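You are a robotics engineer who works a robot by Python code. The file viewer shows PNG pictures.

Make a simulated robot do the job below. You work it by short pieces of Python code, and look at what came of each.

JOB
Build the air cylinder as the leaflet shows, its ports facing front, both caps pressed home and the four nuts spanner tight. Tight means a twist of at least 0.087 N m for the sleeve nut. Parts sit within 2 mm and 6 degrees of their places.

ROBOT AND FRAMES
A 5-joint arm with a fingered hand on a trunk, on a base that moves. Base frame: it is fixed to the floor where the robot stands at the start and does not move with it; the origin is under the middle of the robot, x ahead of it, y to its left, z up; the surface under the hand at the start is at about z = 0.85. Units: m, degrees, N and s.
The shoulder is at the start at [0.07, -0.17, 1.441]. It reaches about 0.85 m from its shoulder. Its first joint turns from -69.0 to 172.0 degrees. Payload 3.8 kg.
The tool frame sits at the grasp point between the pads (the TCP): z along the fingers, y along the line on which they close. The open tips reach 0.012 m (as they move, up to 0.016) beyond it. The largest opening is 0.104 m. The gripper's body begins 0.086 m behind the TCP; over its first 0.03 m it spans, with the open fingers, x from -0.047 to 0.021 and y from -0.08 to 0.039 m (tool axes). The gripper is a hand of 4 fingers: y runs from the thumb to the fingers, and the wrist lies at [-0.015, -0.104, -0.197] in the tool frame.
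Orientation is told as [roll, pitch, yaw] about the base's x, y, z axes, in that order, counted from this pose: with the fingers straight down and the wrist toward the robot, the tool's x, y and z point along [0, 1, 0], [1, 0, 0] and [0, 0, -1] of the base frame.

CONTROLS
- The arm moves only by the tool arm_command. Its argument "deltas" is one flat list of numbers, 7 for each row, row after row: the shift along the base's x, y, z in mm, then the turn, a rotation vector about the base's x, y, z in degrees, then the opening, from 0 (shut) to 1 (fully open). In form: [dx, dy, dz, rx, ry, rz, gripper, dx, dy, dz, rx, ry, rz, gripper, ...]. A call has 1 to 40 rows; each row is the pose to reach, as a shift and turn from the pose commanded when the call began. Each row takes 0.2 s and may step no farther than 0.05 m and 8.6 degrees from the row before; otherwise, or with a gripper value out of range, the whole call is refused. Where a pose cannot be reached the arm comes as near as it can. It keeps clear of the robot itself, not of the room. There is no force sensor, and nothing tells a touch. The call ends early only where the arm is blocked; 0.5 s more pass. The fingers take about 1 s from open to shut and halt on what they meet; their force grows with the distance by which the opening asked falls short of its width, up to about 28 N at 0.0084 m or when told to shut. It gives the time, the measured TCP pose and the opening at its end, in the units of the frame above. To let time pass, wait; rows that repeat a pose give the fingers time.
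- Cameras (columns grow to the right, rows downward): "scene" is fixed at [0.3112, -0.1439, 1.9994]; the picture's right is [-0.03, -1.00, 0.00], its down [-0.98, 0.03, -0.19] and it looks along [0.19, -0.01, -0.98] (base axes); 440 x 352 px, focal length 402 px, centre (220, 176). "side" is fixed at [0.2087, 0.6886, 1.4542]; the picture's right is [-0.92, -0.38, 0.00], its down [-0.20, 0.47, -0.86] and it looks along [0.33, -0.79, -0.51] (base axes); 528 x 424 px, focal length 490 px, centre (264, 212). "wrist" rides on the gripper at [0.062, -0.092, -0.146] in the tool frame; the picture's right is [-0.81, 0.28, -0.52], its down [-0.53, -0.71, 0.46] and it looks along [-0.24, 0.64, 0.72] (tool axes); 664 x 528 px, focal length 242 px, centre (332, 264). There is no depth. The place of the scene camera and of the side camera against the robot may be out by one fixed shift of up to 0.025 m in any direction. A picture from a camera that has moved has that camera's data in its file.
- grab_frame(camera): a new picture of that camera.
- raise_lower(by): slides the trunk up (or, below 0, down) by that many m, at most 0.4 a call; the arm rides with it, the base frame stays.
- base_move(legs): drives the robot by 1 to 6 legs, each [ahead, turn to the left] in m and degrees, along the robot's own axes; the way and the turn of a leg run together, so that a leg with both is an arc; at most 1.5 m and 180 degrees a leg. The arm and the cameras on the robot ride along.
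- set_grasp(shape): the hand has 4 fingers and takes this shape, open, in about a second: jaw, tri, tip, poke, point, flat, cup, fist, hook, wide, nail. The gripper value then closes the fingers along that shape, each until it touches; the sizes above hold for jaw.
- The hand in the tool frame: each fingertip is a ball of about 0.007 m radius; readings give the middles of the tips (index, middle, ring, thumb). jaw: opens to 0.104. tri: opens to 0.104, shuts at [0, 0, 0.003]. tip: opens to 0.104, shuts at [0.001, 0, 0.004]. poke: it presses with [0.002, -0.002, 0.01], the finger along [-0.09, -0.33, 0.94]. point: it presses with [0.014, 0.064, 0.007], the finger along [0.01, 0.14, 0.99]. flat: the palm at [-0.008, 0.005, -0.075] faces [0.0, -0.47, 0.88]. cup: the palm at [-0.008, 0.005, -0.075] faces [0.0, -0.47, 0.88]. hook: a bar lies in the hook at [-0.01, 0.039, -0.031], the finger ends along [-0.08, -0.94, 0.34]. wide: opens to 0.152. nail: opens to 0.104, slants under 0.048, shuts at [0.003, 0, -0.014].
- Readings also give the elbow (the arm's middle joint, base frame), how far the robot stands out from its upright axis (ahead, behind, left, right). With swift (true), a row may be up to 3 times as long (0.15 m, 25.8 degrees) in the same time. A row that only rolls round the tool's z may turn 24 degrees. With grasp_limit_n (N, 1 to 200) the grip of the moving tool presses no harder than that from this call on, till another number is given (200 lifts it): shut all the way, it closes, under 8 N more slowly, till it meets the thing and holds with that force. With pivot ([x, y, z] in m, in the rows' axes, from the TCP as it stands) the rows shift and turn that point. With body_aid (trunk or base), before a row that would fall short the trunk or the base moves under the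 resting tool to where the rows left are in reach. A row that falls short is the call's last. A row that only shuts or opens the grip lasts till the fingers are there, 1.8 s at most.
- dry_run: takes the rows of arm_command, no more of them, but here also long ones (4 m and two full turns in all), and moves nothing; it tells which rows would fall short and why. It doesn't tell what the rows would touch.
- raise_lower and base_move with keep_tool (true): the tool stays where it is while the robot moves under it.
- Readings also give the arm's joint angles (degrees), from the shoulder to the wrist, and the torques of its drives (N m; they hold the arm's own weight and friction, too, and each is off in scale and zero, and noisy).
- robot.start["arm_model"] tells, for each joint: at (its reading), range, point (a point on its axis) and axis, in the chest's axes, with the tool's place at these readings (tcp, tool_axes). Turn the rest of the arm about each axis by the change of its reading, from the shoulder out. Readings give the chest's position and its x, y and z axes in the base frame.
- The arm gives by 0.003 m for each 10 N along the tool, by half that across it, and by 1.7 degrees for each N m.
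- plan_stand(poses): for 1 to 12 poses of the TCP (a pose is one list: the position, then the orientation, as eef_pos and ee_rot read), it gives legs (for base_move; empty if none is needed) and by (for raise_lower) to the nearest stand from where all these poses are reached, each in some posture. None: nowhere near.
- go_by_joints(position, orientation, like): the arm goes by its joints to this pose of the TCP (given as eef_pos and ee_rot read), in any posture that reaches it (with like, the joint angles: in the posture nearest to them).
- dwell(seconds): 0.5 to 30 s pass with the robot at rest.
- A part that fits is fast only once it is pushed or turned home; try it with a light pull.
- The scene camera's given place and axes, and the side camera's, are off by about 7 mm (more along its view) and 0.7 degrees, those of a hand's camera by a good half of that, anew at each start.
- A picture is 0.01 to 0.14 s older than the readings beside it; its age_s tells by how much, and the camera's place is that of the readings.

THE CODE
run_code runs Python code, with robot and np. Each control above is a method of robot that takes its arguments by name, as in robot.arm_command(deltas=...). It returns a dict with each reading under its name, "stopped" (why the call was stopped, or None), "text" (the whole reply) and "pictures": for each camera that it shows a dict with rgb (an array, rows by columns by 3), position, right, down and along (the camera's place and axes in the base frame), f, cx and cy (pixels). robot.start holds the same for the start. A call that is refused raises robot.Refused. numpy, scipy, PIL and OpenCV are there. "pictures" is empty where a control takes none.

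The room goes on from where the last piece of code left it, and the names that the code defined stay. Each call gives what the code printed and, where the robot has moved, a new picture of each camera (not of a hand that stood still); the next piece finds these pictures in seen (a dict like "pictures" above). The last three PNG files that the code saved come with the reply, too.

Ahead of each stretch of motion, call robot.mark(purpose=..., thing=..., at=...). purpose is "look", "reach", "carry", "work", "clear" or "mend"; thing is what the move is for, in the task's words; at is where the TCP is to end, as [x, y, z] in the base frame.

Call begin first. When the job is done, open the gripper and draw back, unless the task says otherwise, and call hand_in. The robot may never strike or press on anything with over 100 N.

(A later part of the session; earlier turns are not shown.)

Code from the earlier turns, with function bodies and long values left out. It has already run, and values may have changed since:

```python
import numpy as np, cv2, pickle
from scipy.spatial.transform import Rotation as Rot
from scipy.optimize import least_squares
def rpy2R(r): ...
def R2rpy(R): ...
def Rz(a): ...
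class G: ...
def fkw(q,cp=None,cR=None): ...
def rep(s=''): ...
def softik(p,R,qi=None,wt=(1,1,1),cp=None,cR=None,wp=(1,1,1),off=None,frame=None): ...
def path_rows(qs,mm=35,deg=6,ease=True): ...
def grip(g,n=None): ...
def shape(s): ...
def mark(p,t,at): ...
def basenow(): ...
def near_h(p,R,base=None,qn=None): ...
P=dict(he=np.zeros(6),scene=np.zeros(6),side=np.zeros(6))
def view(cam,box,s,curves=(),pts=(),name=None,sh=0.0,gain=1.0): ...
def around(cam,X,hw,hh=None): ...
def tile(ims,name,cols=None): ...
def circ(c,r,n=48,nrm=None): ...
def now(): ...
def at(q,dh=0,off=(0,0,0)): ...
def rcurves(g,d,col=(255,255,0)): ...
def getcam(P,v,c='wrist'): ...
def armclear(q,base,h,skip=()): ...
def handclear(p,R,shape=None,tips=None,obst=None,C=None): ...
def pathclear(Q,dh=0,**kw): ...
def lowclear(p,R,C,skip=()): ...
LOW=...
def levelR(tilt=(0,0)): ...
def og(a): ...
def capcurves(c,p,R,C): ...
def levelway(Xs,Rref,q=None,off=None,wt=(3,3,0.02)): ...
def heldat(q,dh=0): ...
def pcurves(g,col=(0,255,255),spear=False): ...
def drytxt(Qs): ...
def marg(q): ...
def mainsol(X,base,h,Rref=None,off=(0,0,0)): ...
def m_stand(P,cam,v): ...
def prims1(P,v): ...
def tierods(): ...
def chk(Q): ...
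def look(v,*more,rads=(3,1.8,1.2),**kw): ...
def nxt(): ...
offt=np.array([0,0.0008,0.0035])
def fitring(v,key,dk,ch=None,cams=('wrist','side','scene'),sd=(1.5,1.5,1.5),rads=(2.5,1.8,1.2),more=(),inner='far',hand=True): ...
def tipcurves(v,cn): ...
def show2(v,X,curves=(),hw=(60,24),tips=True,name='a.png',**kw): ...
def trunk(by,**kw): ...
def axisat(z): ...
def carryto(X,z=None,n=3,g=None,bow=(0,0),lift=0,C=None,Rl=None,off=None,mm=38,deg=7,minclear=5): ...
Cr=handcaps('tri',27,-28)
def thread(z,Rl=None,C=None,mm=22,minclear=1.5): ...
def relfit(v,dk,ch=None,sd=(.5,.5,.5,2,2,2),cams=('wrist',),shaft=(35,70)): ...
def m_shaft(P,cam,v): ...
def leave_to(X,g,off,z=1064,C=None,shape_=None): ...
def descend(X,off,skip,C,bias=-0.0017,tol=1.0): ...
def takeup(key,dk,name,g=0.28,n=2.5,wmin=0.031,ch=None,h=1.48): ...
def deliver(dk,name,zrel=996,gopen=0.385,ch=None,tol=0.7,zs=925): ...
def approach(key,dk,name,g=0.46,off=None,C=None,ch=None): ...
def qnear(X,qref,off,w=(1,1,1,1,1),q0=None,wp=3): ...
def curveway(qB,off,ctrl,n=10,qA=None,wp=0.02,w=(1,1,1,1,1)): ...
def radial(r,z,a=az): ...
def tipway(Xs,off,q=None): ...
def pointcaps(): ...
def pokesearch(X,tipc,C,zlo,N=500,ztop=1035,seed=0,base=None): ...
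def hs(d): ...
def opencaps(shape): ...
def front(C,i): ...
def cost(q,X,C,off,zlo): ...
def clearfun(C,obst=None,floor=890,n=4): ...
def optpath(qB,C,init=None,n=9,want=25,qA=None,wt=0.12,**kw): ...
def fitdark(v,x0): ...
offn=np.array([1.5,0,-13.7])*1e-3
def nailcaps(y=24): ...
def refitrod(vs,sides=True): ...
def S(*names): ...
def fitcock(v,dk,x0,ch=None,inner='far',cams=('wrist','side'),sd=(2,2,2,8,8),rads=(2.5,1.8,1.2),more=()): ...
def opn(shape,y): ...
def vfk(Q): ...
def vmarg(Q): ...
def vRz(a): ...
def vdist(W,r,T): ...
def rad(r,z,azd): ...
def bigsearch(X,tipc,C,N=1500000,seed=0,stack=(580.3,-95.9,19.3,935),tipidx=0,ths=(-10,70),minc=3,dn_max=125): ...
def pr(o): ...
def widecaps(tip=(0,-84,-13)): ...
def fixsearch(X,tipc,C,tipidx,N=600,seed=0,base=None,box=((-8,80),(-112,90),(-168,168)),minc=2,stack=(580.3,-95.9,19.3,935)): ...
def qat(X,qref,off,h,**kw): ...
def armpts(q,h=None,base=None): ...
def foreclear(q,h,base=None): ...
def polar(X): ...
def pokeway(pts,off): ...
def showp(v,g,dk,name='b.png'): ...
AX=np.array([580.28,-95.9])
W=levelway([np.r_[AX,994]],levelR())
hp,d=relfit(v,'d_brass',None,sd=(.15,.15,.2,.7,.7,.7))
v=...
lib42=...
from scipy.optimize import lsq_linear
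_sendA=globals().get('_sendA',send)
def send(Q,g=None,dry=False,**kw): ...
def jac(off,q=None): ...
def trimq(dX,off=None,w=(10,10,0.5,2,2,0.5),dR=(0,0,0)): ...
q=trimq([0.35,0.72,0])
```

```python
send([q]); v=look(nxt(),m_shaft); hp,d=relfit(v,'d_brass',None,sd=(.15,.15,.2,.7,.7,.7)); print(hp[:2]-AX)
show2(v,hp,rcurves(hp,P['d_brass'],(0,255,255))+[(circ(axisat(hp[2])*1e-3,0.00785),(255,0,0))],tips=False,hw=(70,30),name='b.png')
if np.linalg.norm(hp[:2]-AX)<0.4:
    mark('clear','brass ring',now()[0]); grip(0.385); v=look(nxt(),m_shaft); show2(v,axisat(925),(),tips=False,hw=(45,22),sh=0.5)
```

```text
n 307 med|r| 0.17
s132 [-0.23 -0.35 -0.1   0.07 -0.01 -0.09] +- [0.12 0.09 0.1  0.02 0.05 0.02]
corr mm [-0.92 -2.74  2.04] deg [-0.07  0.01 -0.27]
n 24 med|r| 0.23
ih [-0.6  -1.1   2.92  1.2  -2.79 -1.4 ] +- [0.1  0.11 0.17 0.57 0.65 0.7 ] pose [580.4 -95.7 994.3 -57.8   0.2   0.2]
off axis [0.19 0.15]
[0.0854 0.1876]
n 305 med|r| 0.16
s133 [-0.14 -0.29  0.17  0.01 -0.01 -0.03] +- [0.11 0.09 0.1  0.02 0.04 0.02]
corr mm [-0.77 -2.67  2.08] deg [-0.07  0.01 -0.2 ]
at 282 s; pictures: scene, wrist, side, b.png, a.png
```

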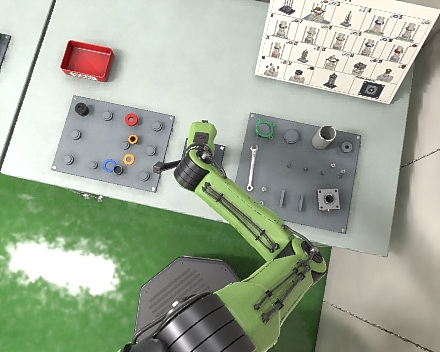

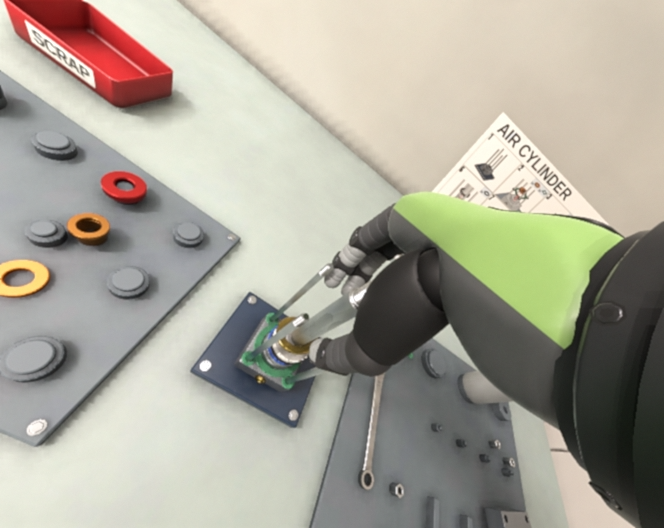

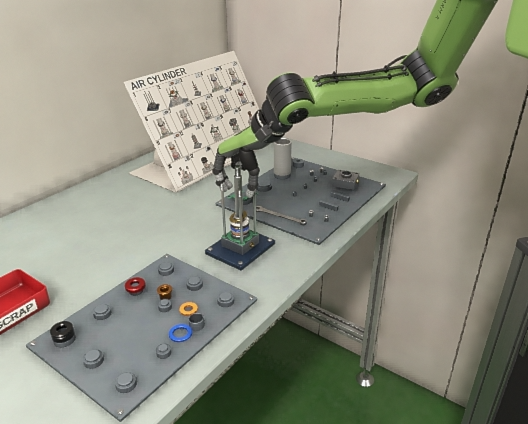

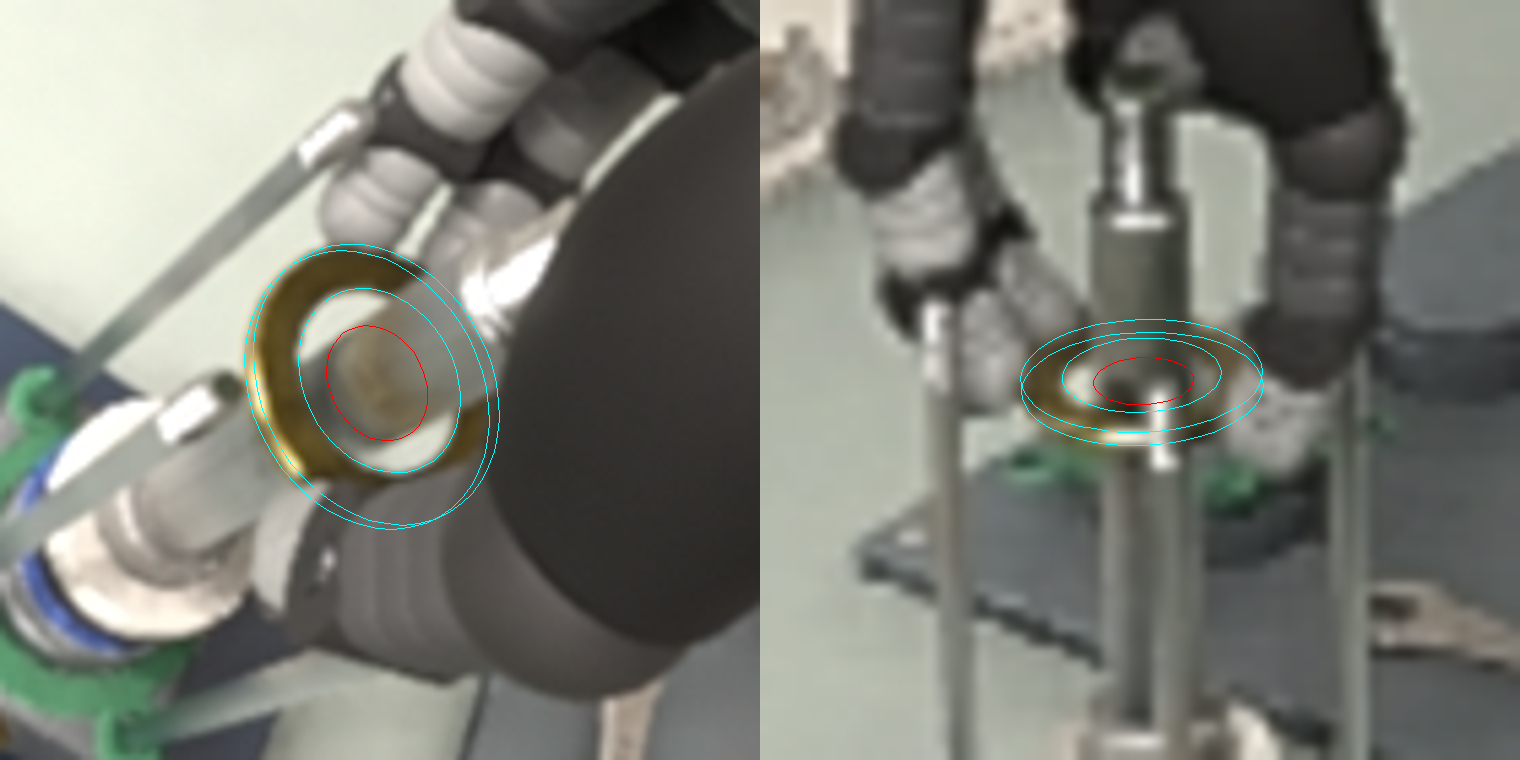

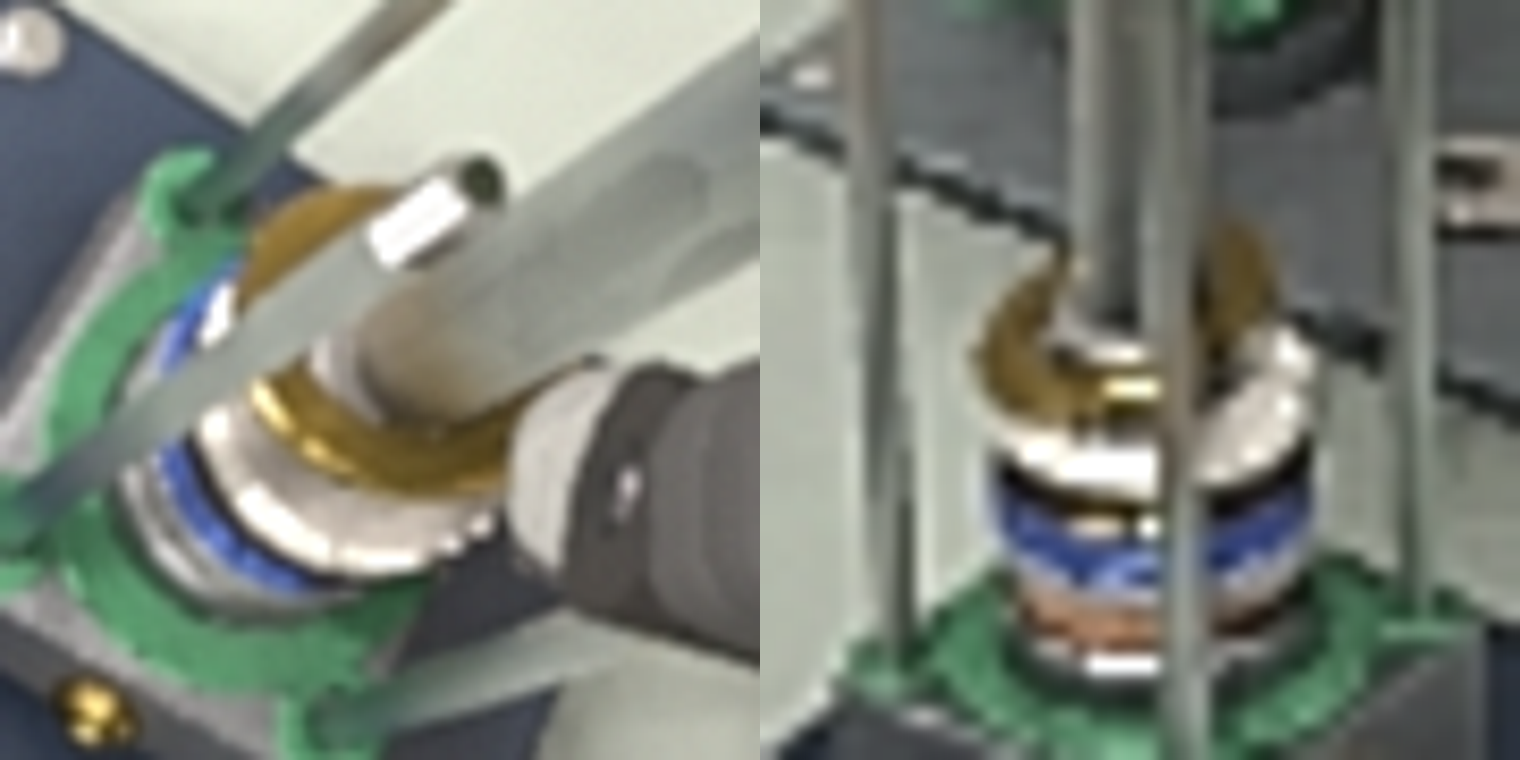

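```python
for x0 in ([583,-94,933,-8,17],[582,-95,932,-5,12]):
    g=fitcock(G.v,'d_brass',x0,sd=(3,3,3,10,10),rads=(3,2,1.2))
show2(G.v,axisat(925),rcurves(g,P['d_brass'],(255,0,255)),tips=False,hw=(45,22),name='b.png')
```

```text
n 49 med|r| 0.21
[582.5 -94.5 933.2  -6.4  18.3] tilt 19.4 low az 19 off [2.2 1.4]
n 50 med|r| 0.25
[582.5 -94.5 933.2  -6.6  18.1] tilt 19.3 low az 20 off [2.2 1.4]
at 282 s; pictures: b.png
```

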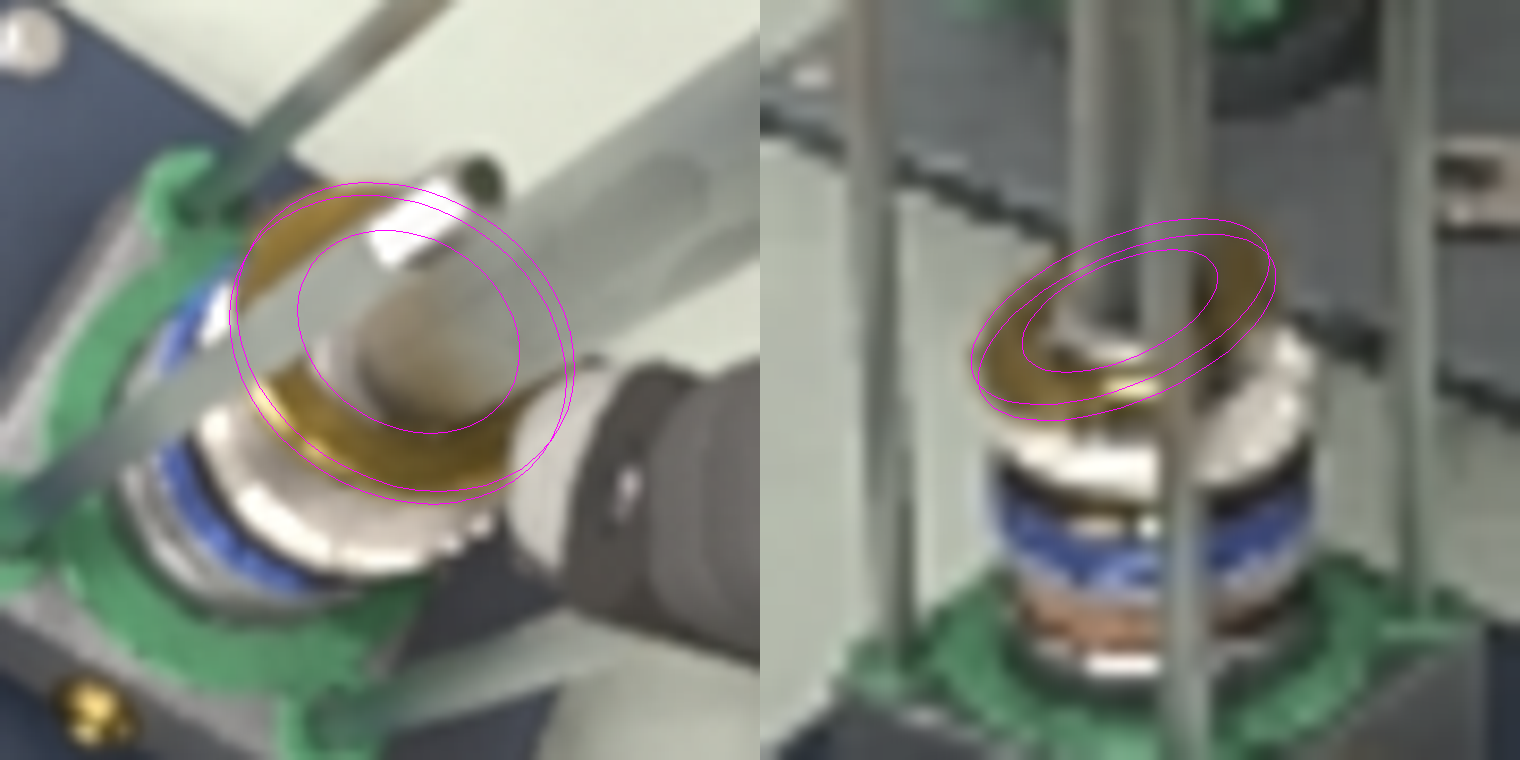

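```python
offw=np.array([0.2,-84.7,-15.4])*1e-3; Cw=widecaps(offw*1e3)
X=rad(26.5,928,6); o=fixsearch(X,offw*1e3,Cw,9,N=1200,box=((15,50),(-111,-50),(25,100)),minc=2.5,seed=1)
for x in o: x['f']=foreclear(x['q'],x['h'])[0]-38
o.sort(key=lambda x:-min(x['c'],x['f'],x['c0']*3)); print(len(o))
for x in o[:10]: print('c0 %.1f f %.0f'%(x['c0'],x['f']),end=' '); pr(x)
```

```text
148
c0 3.5 f 29 c10.9 q [ 10.  32.  78. -85.  69.] base [ 0.032 -0.027 36.87 ] h1.418 heading 147 slope 42 rpy [ -7.   6. -40.] arm 147 low 900
c0 3.5 f 21 c12.0 q [  19.   32.   73. -103.   63.] base [ 0.032 -0.027 36.87 ] h1.372 heading 150 slope 34 rpy [-20.  12. -48.] arm 140 low 883
c0 3.5 f 30 c12.0 q [ 12.  32.  75. -98.  83.] base [ 0.032 -0.027 36.87 ] h1.413 heading 130 slope 41 rpy [-11.   7. -60.] arm 147 low 898
c0 3.5 f 38 c13.4 q [  22.   29.   53. -100.   87.] base [ 0.032 -0.027 36.87 ] h1.448 heading 124 slope 36 rpy [-22.   9. -76.] arm 141 low 890
c0 3.5 f 20 c12.0 q [  19.   33.   74. -105.   64.] base [ 0.032 -0.027 36.87 ] h1.365 heading 148 slope 35 rpy [-20.  11. -50.] arm 141 low 885
c0 3.5 f 33 c13.5 q [ 17.  30.  65. -98.  82.] base [ 0.032 -0.027 36.87 ] h1.431 heading 130 slope 38 rpy [-16.   9. -64.] arm 144 low 891
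c0 3.5 f 32 c11.3 q [ 12.  29.  64. -72.  67.] base [ 0.032 -0.027 36.87 ] h1.474 heading 148 slope 39 rpy [ -6.   9. -37.] arm 146 low 892
c0 3.5 f 29 c11.3 q [ 18.  30.  68. -91.  60.] base [ 0.032 -0.027 36.87 ] h1.410 heading 154 slope 34 rpy [-17.  12. -41.] arm 141 low 881
c0 3.5 f 22 c11.5 q [  17.   32.   76. -101.   62.] base [ 0.032 -0.027 36.87 ] h1.373 heading 152 slope 35 rpy [-18.  10. -45.] arm 142 low 886
c0 3.5 f 36 c11.0 q [  20.   29.   59. -103.   90.] base [ 0.032 -0.027 36.87 ] h1.441 heading 121 slope 38 rpy [-20.   7. -77.] arm 144 low 895
at 282 s; pictures: none, as the robot has not moved
```

```python
lib43=r'''
def offrod(qB,C,ztop=1052,n=7,want=20,mm=34,deg=7,off=None):
    off=G.ho if off is None else off; z0=at(G.q,0,off)[2]*1e3; up=[axisat(a) for a in np.linspace(z0,ztop,4)[1:]]
    W=levelway(up,now()[1],off=off) if z0<ztop-3 else []
    W+=optpath(qB,C,want=want,n=n,qA=W[-1] if W else G.q); Q=path_rows(W,mm=mm,deg=deg); hc_,ac_=pathclear(Q,C=C); print('rows',len(Q),'marg %.0f'%min(marg(q) for q in Q)); return Q,hc_,ac_
def qat(X,qref,off,h,**kw): return qnear(np.array(X)+[0,0,(G.hc-h)*1e3],qref,off,**kw)
def polar(X):
    d=X[:2]-axisat(X[2])[:2]; return np.array([np.hypot(*d),np.degrees(np.arctan2(d[1],d[0])),X[2]])
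def pokeway(pts,off):
    W=[]; q=G.q
    for r,z,a in pts:
        R=now()[1]; q=softik(rad(r,z,a)*1e-3-G.dp,G.dR.T@R,qi=q,wt=(1,1,1),wp=(10,10,10),off=off); W.append(q)
    return W
def showp(v,g,dk,name='b.png',z=928):
    c=getcam(P,v,'wrist'); c2=getcam(P,v,'side'); cv=rcurves(g,P[dk],(255,0,255))
    tile([view(c,(220,388,360,528),5.4,curves=cv+tipcurves(v,'wrist')),view(c2,around(c2,axisat(z)*1e-3,26),380/26,curves=cv+tipcurves(v,'side'))],name)
'''
open('lib43.py','w').write(lib43); exec(lib43)
hh=1.418; qB=qat(rad(34,928,1),np.array([10,32,78,-85,69.]),offw,hh); print(qB)
Ctr=opn('tri',28.5); Q,hc_,ac_=offrod(qB,Ctr)
for dh in (0,-0.03,hh-G.hc): print(dh,handclear(at(qB,dh),G.dR@fkw(qB)[1],C=Cw))
print((np.array([at(q,0,offt) for q in Q])*1e3).round(0))
if hc_>1 and ac_>10 and chk(Q):
    mark('mend','brass ring',at(qB,hh-G.hc)); send(Q); shape('wide'); v=look(nxt(),m_shaft); print(G.tips[3]*1e3,polar(at(G.q,0,offw)*1e3))
```

```text
[ 10.4665  31.9776  76.3817 -83.2849  69.9155]
hand (4.0, 0, 0) low 952.0 arm (29, 'wrist', 'cage')
rows 10 marg 22
0 ((7.0, 0, 9), 963.4)
-0.03 ((7.0, 0, 9), 933.4)
-0.062000000000000055 ((7.0, 0, 9), 901.4)
[[ 582.  -96. 1006.]
 [ 582.  -96. 1032.]
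 [ 580.  -94. 1060.]
 [ 595. -103. 1079.]
 [ 621. -118. 1073.]
 [ 640. -129. 1052.]
 [ 654. -137. 1026.]
 [ 666. -143.  998.]
 [ 673. -149.  974.]
 [ 676. -151.  963.]]
n 137 med|r| 0.19
s134 [-0.12 -0.9  -0.23 -0.05  0.07 -0.05] +- [0.1  0.08 0.18 0.03 0.04 0.03]
corr mm [-1.81 -2.66  0.71] deg [-0.23 -0.05 -0.01]
[  0.  -83.5 -14.6] [ 32.8701   0.7564 988.4192]
at 285 s; pictures: scene, wrist, side
```

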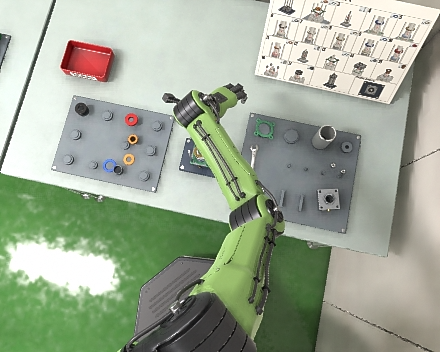

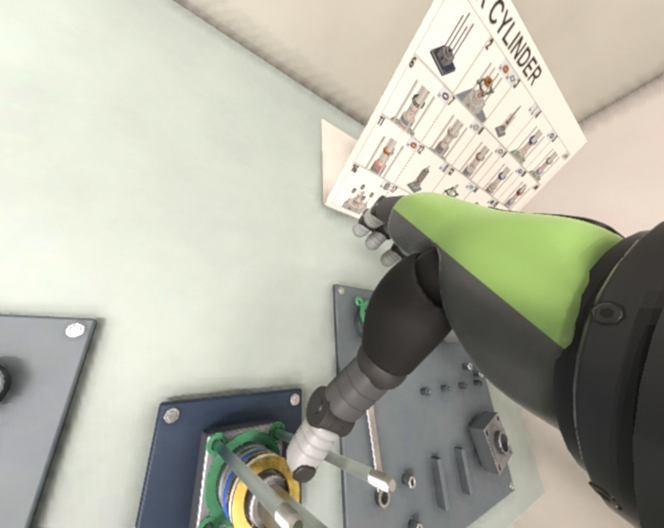

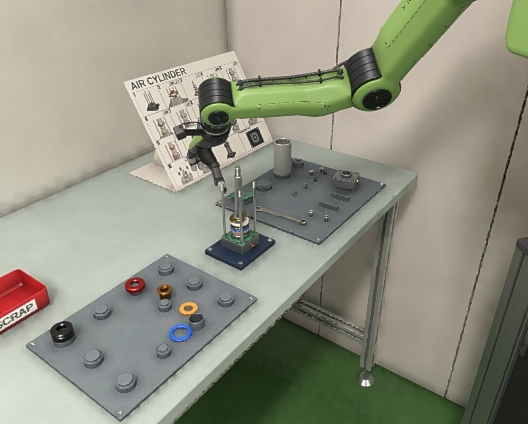

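```python
v0=G.v; g=fitcock(v0,'d_brass',P['t5'],sd=(1,1,1,4,4),more=[('s133','wrist')])
T=at(G.q,0,offw)*1e3; dh=(927.5-T[2])*1e-3-0.0015; print(lowclear(at(G.q,dh),now()[1],Cw))
trunk(dh); v=look(nxt(),m_shaft); offw=G.tips[3].copy(); print(offw*1e3,polar(at(G.q,0,offw)*1e3))
g=fitcock(v,'d_brass',P['t5'],sd=(1,1,1,4,4)); showp(v,g,'d_brass')
```

```text
n 67 med|r| 0.29
[582.6 -94.3 933.2  -6.7  18.3] tilt 19.5 low az 20 off [2.3 1.6]
[(28.6, 'block', 9), (47.3, 'rtray', 6)]
n 57 med|r| 0.27
s135 [-0.09  0.04  1.02  0.18  0.08  0.06] +- [0.11 0.11 0.22 0.05 0.06 0.05]
corr mm [-0.35 -1.78  3.74] deg [ 0.05 -0.09  0.04]
[  0.1 -82.8 -15. ] [ 35.456   -0.1933 928.6756]
n 43 med|r| 0.25
[582.2 -94.9 933.4  -7.8  17.3] tilt 18.9 low az 24 off [1.9 1. ]
at 286 s; pictures: scene, wrist, side, b.png
```

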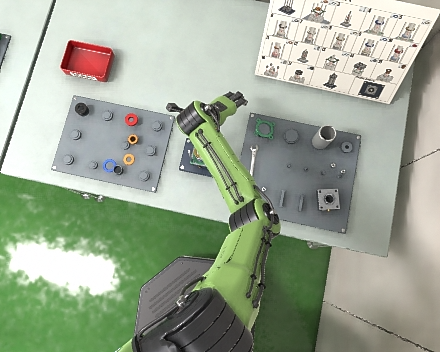

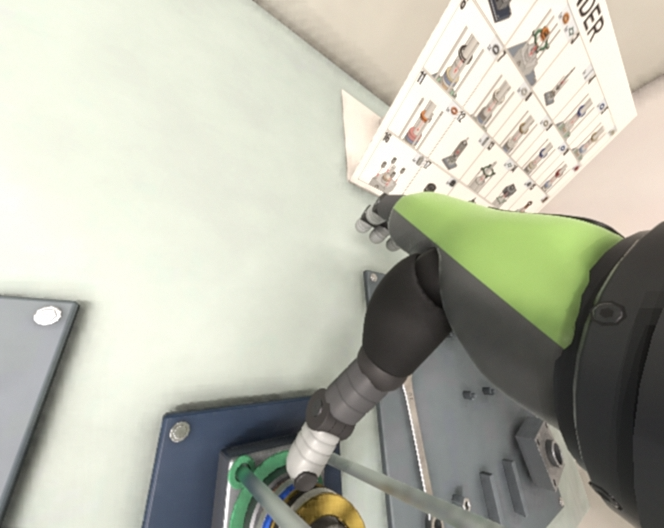

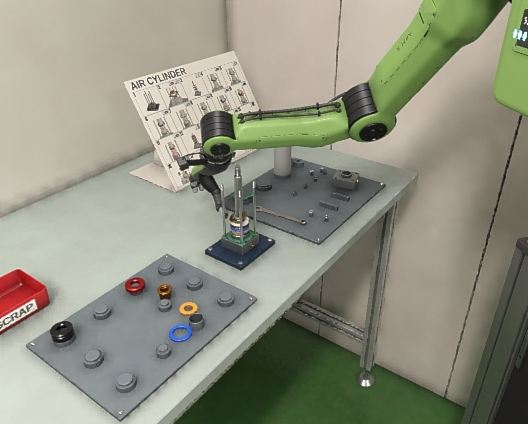

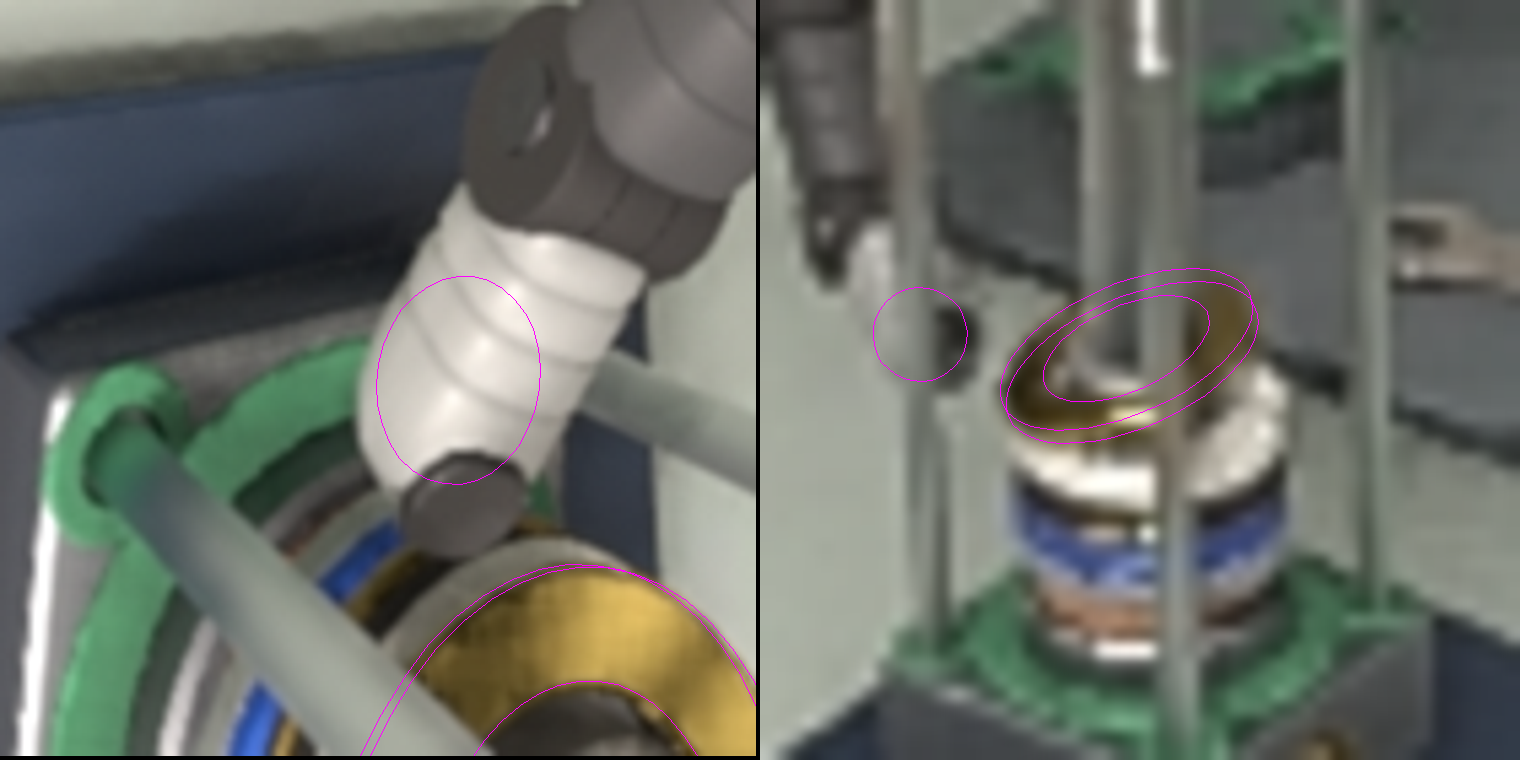

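```python
offw=np.array([0.3,-85,-15.5])*1e-3; Cw=widecaps(offw*1e3); print(polar(at(G.q,0,offw)*1e3))
W=pokeway([(31,928.4,6),(29,928.4,7),(27.2,928.6,5)],offw)
for q in W: print(polar(at(q,0,offw)*1e3).round(1),handclear(at(q),G.dR@fkw(q)[1],C=Cw))
send(W); v=look(nxt(),m_shaft); print(polar(at(G.q,0,offw)*1e3))
g=fitcock(v,'d_brass',[581,-95.5,930,-3,8],sd=(2,2,4,10,10),rads=(4,3,2,1.2)); showp(v,g,'d_brass')
```

```text
[ 34.0134   2.4505 929.3656]
[ 30.9   5.9 928.3] ((3.5, 0, 9), 901.2)
[ 28.9   6.9 928.3] ((2.8, 0, 9), 901.2)
[ 27.1   4.9 928.5] ((3.9, 0, 9), 901.8)
n 70 med|r| 0.30
s136 [-0.45 -0.41 -0.63 -0.11 -0.03 -0.05] +- [0.09 0.08 0.19 0.04 0.05 0.04]
corr mm [-1.12 -1.78  1.03] deg [-0.17 -0.11 -0.02]
[ 26.4074   5.3706 925.6112]
n 42 med|r| 0.27
[579.2 -96.  927.6   2.9  -0.1] tilt 2.9 low az -91 off [-1.1 -0.1]
at 287 s; pictures: scene, wrist, side, b.png
```

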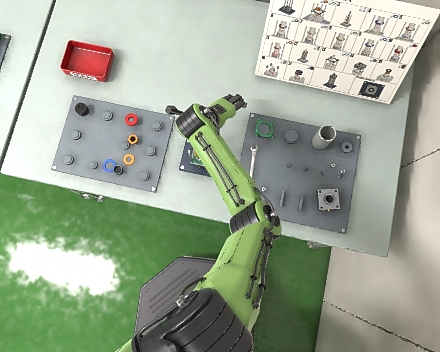

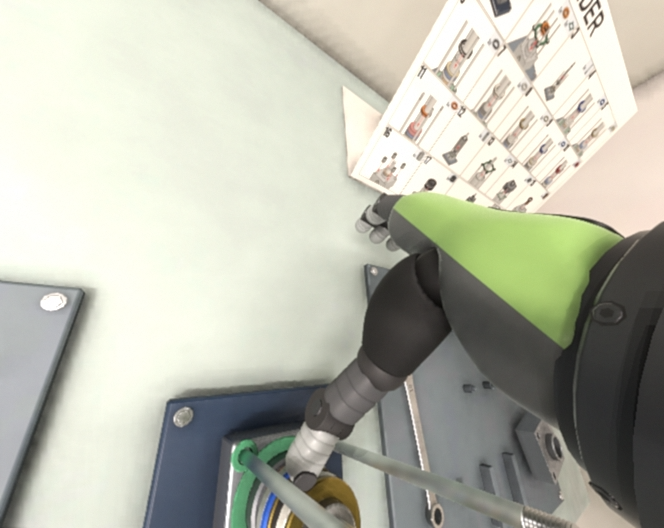

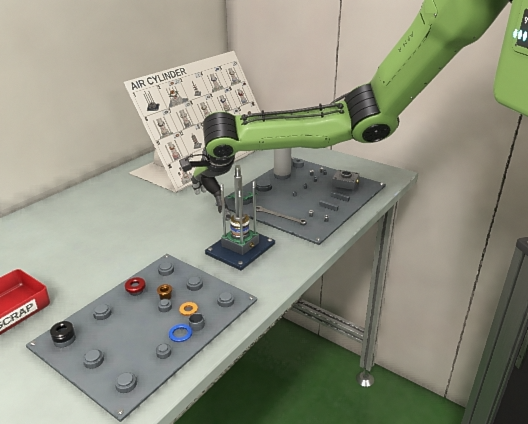

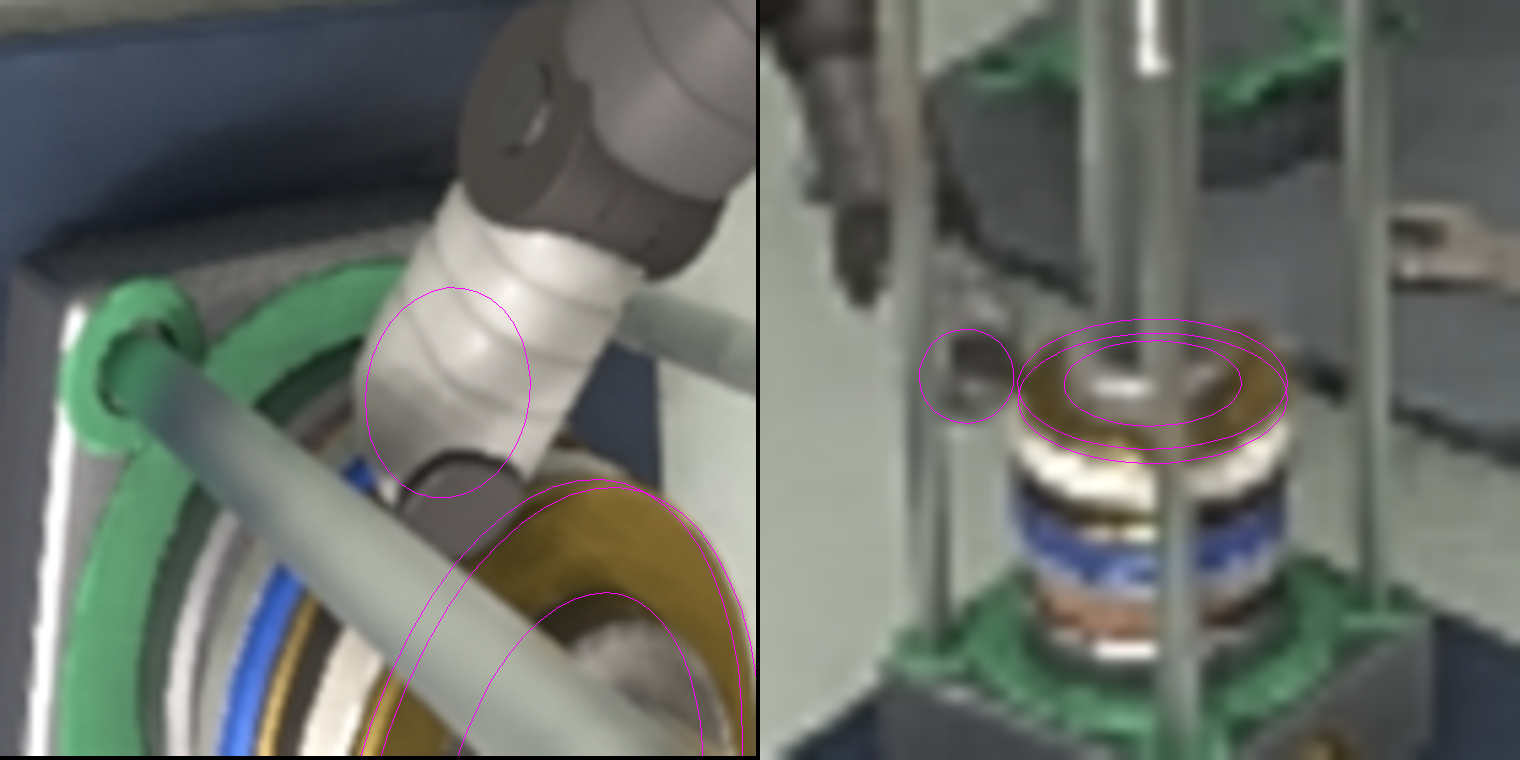

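```python
lib44=r'''
def pinchsols(X,yaw,off,base=None,leans=np.arange(-40,41,5),hmax=1.485):
    """y_tool level along yaw, any lean about it: (lean,h,q)"""
    base=basenow() if base is None else base; out=[]
    for l in leans:
        R=Rz(yaw)@rpy2R([l,0,0]); p=np.array(X)*1e-3-R@off
        try: h,q=near_h(p,R,base,np.array([10,20,90,-70,20.]))
        except Exception as e: continue
        if h is not None and h<hmax: out.append((l,round(h,3),q))
    return out
'''
open('lib44.py','w').write(lib44); exec(lib44)
print(P['c_blueT'],P['d_blue'],LOW['cup'],offn)
S('near_h','pinchR')
Xb=np.r_[P['c_blueT'][:2],865.3]
for yaw in (25,15,10,5,0,-10):
    print('yaw',yaw)
    for l,h,q in pinchsols(Xb,yaw,offn): print('   ',l,h,q.round(0),'m%.0f'%marg(q))
```

```text
Traceback (most recent call last):
  File "code207", line 13, in <module>
    print(P['c_blueT'],P['d_blue'],LOW['cup'],offn)
          ~^^^^^^^^^^^
KeyError: 'c_blueT'
at 287 s; pictures: none, as the robot has not moved
```

```python
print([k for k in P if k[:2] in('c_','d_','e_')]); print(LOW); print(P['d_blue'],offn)
S('near_h','pinchR','m_leftx')
Xb=np.r_[565.3,177.2,865.3]
for yaw in (25,15,5,-10):
    print('yaw',yaw)
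    for l,h,q in pinchsols(Xb,yaw,offn): print('   ',l,h,q.round(0),'m%.0f'%marg(q))
```

```text
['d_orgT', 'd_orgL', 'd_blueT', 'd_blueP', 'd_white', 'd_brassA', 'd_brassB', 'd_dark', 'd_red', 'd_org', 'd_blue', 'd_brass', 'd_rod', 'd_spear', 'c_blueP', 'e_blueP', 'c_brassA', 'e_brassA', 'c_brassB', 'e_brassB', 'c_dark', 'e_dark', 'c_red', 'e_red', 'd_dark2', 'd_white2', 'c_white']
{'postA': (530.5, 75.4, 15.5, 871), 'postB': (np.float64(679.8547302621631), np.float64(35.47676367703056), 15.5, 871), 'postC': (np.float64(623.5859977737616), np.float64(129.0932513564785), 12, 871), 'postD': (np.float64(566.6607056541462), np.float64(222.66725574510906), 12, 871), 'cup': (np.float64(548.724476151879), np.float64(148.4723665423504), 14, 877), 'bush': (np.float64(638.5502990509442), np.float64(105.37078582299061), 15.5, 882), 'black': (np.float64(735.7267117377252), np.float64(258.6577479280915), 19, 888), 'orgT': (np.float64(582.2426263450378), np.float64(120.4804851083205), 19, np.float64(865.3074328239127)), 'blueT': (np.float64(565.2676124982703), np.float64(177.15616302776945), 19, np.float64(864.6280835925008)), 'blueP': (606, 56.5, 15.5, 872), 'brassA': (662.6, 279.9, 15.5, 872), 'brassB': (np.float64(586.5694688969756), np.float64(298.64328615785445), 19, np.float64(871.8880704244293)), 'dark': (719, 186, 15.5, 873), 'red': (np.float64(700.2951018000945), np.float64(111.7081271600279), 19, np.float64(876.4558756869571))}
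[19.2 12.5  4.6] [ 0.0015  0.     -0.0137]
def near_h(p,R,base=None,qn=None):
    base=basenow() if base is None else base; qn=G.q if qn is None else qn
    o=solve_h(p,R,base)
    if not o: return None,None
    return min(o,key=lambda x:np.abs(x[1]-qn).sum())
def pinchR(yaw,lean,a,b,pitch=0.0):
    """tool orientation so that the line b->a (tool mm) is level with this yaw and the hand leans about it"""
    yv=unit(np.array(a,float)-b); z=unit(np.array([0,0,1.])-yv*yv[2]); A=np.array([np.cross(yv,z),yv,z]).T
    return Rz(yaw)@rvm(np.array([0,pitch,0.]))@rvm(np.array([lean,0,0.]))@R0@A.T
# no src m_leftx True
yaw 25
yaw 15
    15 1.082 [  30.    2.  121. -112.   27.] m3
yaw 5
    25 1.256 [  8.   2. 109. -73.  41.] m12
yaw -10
at 287 s; pictures: none, as the robot has not moved
```

```python
def leanfit(X,yaw,off,h,base=None,q0=(15,5,100,-80,25)):
    base=basenow() if base is None else base; cR=Rz(base[2]); cp=np.r_[base[:2],h]
    def f(q):
        p,R=fkw(q,cp,cR); y=R[:,1]; return np.r_[(p+R@off)*1e3-X,100*y[2],(np.degrees(np.arctan2(y[1],y[0]))-yaw+180)%360-180]
    s=least_squares(f,np.array(q0,float)); 
    if s.cost>1e-4: return None
    p,R=fkw(s.x,cp,cR); return s.x,R2rpy(R)[0],p,R
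Cno=nailcaps(30)
for yaw in (20,17,14,11,8):
  for h in (1.2,1.28,1.36):
    r=leanfit(Xb,yaw,offn,h)
    if r: q,l,p,R=r; print(yaw,h,'lean %.1f'%l,q.round(0),'m%.0f'%marg(q),lowclear(p,R,Cno,skip=('ltray','table','blueT')),armclear(q,basenow(),h))
```

```text
20 1.2 lean 11.3 [ 17.   2. 113. -91.  21.] m11 [(0.7, 'cup', 9), (7.3, 'orgT', 7)] (53, 'fore', 'table')
20 1.28 lean 11.5 [ 11.   1. 103. -76.  21.] m11 [(0.7, 'cup', 9), (7.2, 'orgT', 7)] (83, 'wrist', 'table')
20 1.36 lean 11.7 [  8.   1.  90. -60.  21.] m11 [(0.7, 'cup', 9), (7.1, 'orgT', 7)] (83, 'wrist', 'table')
17 1.2 lean 13.7 [ 16.   2. 113. -90.  25.] m11 [(2.2, 'cup', 9), (6.0, 'orgT', 7)] (53, 'fore', 'table')
17 1.28 lean 13.9 [ 10.   2. 104. -75.  25.] m11 [(2.2, 'cup', 9), (5.8, 'orgT', 7)] (81, 'wrist', 'table')
17 1.36 lean 14.2 [  8.   1.  90. -59.  25.] m11 [(2.2, 'cup', 9), (5.7, 'orgT', 7)] (81, 'wrist', 'table')
14 1.2 lean 16.1 [ 15.   2. 114. -89.  28.] m11 [(3.0, 'cup', 6), (4.6, 'orgT', 7)] (53, 'fore', 'table')
14 1.28 lean 16.4 [  9.   2. 104. -74.  29.] m11 [(3.0, 'cup', 6), (4.4, 'orgT', 7)] (79, 'wrist', 'table')
14 1.36 lean 16.7 [  7.   2.  91. -58.  29.] m11 [(3.1, 'cup', 6), (4.3, 'orgT', 7)] (78, 'wrist', 'table')
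11 1.2 lean 18.8 [ 14.   2. 114. -88.  32.] m12 [(1.5, 'cup', 6), (3.0, 'orgT', 7)] (53, 'fore', 'table')
11 1.28 lean 19.1 [  9.   2. 105. -72.  33.] m11 [(1.4, 'cup', 6), (2.9, 'orgT', 7)] (76, 'wrist', 'table')
11 1.36 lean 19.4 [  6.   2.  91. -56.  33.] m11 [(1.4, 'cup', 6), (2.7, 'orgT', 7)] (76, 'wrist', 'table')
8 1.2 lean 21.6 [ 13.   2. 115. -86.  36.] m12 [(-0.4, 'cup', 6), (1.2, 'orgT', 7)] (54, 'fore', 'table')
8 1.28 lean 22.0 [  8.   2. 105. -70.  37.] m11 [(-0.4, 'cup', 6), (1.1, 'orgT', 7)] (73, 'wrist', 'table')
8 1.36 lean 22.3 [  5.   2.  91. -54.  37.] m11 [(-0.4, 'cup', 6), (0.9, 'orgT', 7)] (73, 'wrist', 'table')
at 287 s; pictures: none, as the robot has not moved
```

```python
mark('clear','brass ring',now()[0]+[0.008,0,1.48-G.hc]); send(pokeway([(29.5,927.5,3),(34,929,-3)],offw)); 
v=look(nxt(),m_shaft); g=fitcock(v,'d_brass',[580.3,-96,927.3,0,0],sd=(1,1,2,5,5)); showp(v,g,'d_brass')
trunk(1.48-G.hc); mark('reach','blue ring',Xb*1e-3); shape('nail')
hb=1.33; qB,l,p,R=leanfit(Xb-[-0.5,-2.3,2.5],15,offn,hb); print(qB,l)
W=optpath(qB,opn('tip',58),want=25,n=7); Q=path_rows(W,mm=38,deg=7); print(len(Q),min(marg(q) for q in Q)); hc_,ac_=pathclear(Q,C=opn('tip',58)); pathclear(Q,C=Cno)
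print((np.array([at(q,0,offn) for q in Q])*1e3).round(0)[::2])
if hc_>5 and ac_>10 and chk(Q):
    send(Q,0.45); G.skip=('blueT',); v=look(nxt()); rep(); print(G.tips*1e3)
    P['c_blueT']=np.array([565.3,177.2,861.2]); fitring(v,'c_blueT','d_blue','blue' if False else None,cams=('wrist','side','scene')); show2(v,P['c_blueT'],rcurves(P['c_blueT'],P['d_blue'],(0,255,255)),tips=False)
    print(at(G.q,0,offn)*1e3)
```

```text
n 49 med|r| 0.37
s137 [ 0.32 -0.03  0.96  0.16  0.02  0.08] +- [0.12 0.13 0.24 0.06 0.06 0.05]
corr mm [-1.45 -1.5   2.36] deg [0.02 0.22 0.01]
n 41 med|r| 0.19
[579.6 -96.  927.5  -0.3   1. ] tilt 1.1 low az 14 off [-0.7 -0.1]
[  8.0456   1.3652  95.2953 -63.5309  27.546 ] 15.951530641569
12 10.865244355745736
hand (25.1, 0, 9) low 957.2 arm (35, 'wrist', 'cage')
hand (32.1, 0, 10) low 976.8 arm (35, 'wrist', 'cage')
[[ 686. -140.  987.]
 [ 690.  -79.  994.]
 [ 669.  -12.  997.]
 [ 640.   51. 1000.]
 [ 606.  112. 1005.]
 [ 572.  166. 1013.]]
n 156 med|r| 0.07
s138 [ 0.38 -0.73 -0.2   0.02 -0.11 -0.04] +- [0.18 0.25 0.16 0.06 0.07 0.03]
corr mm [-0.36 -3.23  1.22] deg [ 0.15 -0.24 -0.13]
 t293.5 p [0.5645 0.179  1.0009] rpy [16.  -0.1 14.9] w0.0468 h1.4800 base [ 0.0287 -0.0272 37.    ] | meas-model mm [-0.7 -2.7  1.7] deg [ 0.1 -0.1 -0.1]
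[[  1.4  29.5 -14.1]
 [ -9.6  -3.6 -47.3]
 [-24.6  -7.6 -55.3]
 [  0.6 -31.3 -15.5]]
n 111 med|r| 0.29
c_blueT [565.26 177.58 861.38] +- [0.16 0.13 0.29]
[ 565.3842  176.2341 1014.0133]
at 294 s; pictures: scene, wrist, side, b.png, a.png
```

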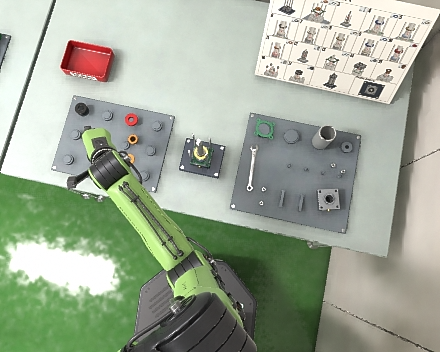

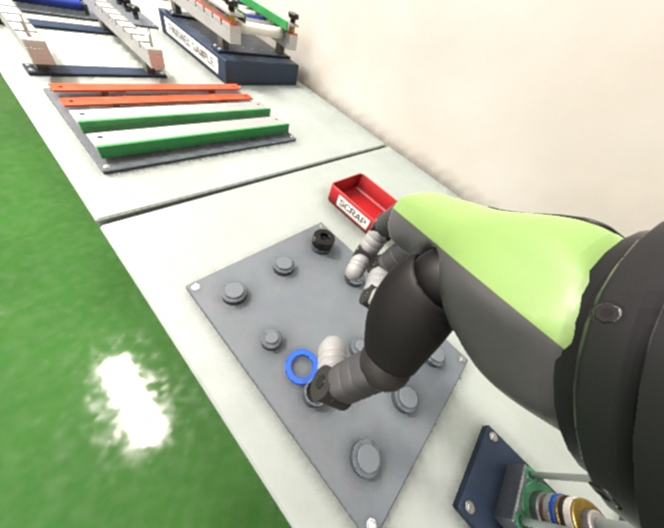

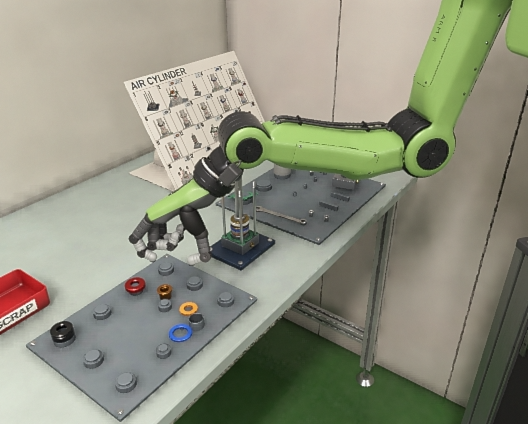

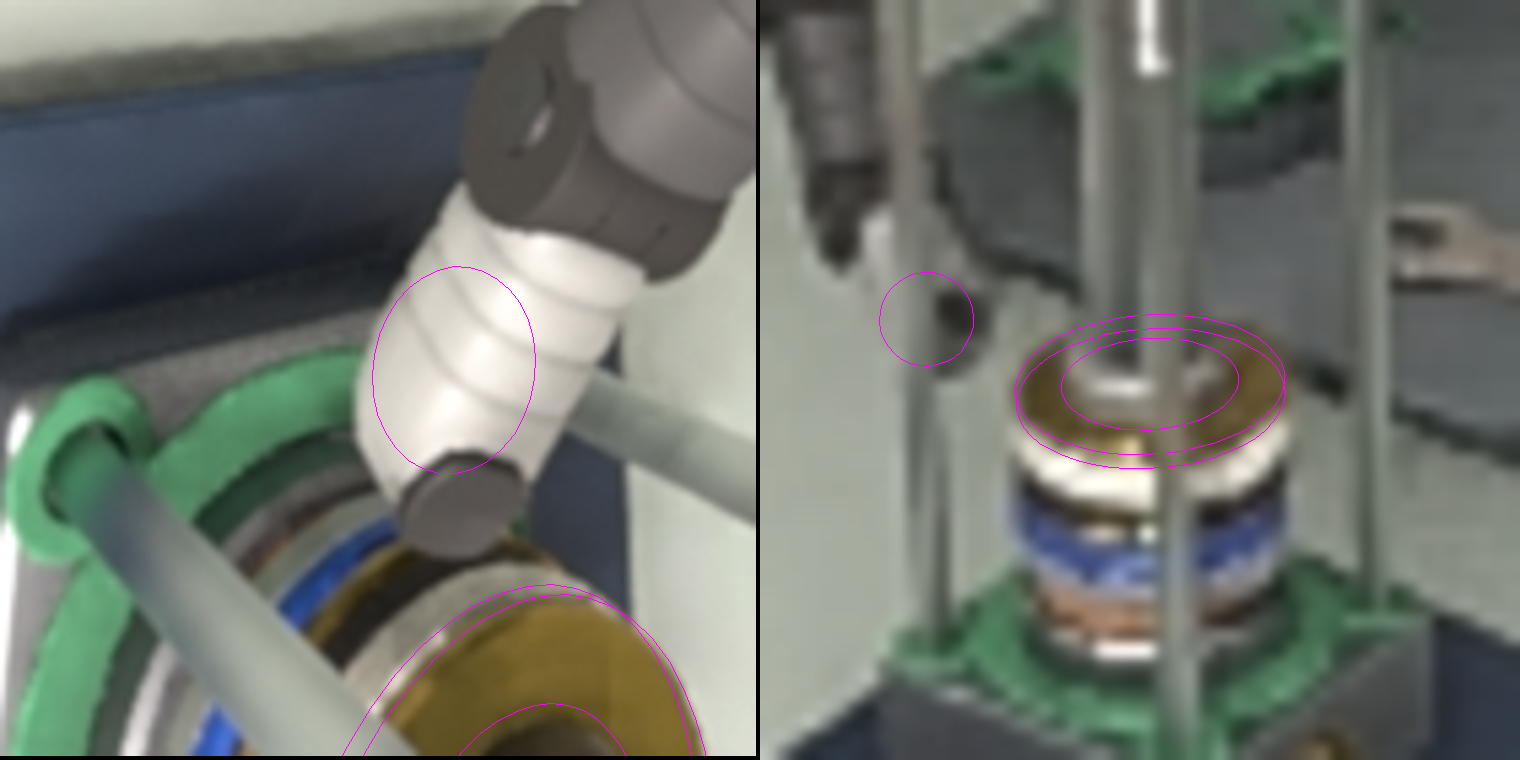

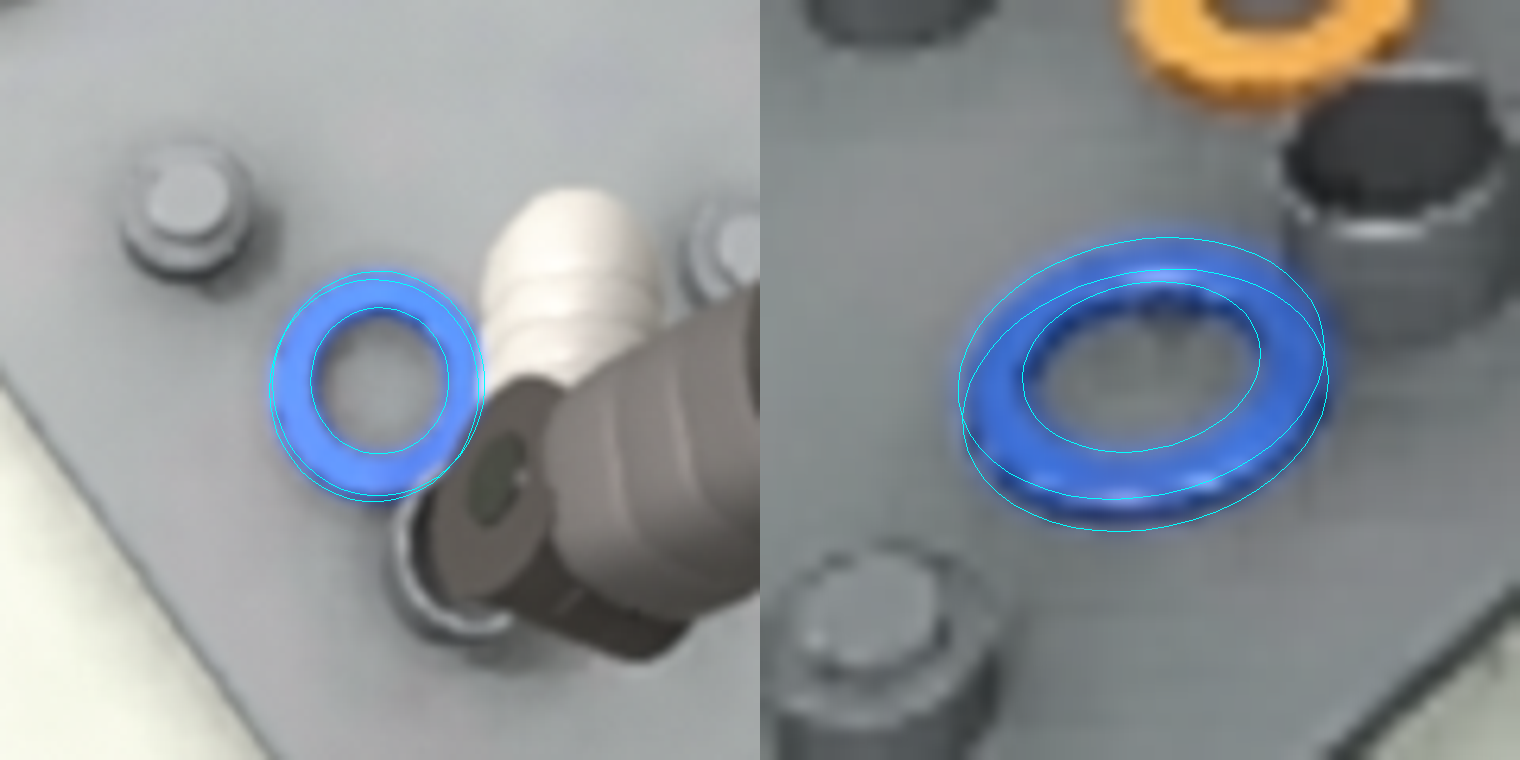

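```python
offc=np.array([1.7,-1,-9.3])*1e-3; print(at(G.q,0,offc)*1e3)
dh=(886-at(G.q,0,offn)[2]*1e3)*1e-3-0.0017
trunk(dh); v=look(nxt()); fitring(v,'c_blueT','d_blue',None,cams=('wrist','side'),sd=(.5,.5,.5)); print(at(G.q,0,offc)*1e3,at(G.q,0,offn)*1e3)
p,R=now(); dh=(865.5-at(G.q,0,offn)[2]*1e3)*1e-3; print(lowclear(p+[0,0,dh],R,Cno,skip=('ltray','table','blueT')))
cu=LOW['cup']; cv=[(circ(np.array([cu[0],cu[1],cu[3]])*1e-3,0.014),(255,0,0))]
ims=[]
for cn,hw in (('wrist',80),('side',45)):
    c=getcam(P,v,cn); ims.append(view(c,around(c,np.array([0.565,0.177,0.875]),hw),380/hw,curves=capcurves(c,p,R,Cno[:12])+cv+rcurves(P['c_blueT'],P['d_blue'],(0,255,255))))
tile(ims,'a.png')
```

```text
[ 564.0756  177.343  1009.8351]
n 100 med|r| 0.08
s139 [ 0.87 -0.75  0.01 -0.06  0.01 -0.06] +- [0.08 0.26 0.1  0.09 0.05 0.04]
corr mm [-0.66 -2.46  2.46] deg [ 0.08 -0.08 -0.2 ]
n 66 med|r| 0.20
c_blueT [565.07 177.5  861.22] +- [0.16 0.12 0.24]
[563.796  178.1207 881.3668] [565.1147 177.0155 885.5429]
[(3.3, 'cup', 9), (4.8, 'orgT', 7)]
at 296 s; pictures: scene, wrist, side, a.png
```

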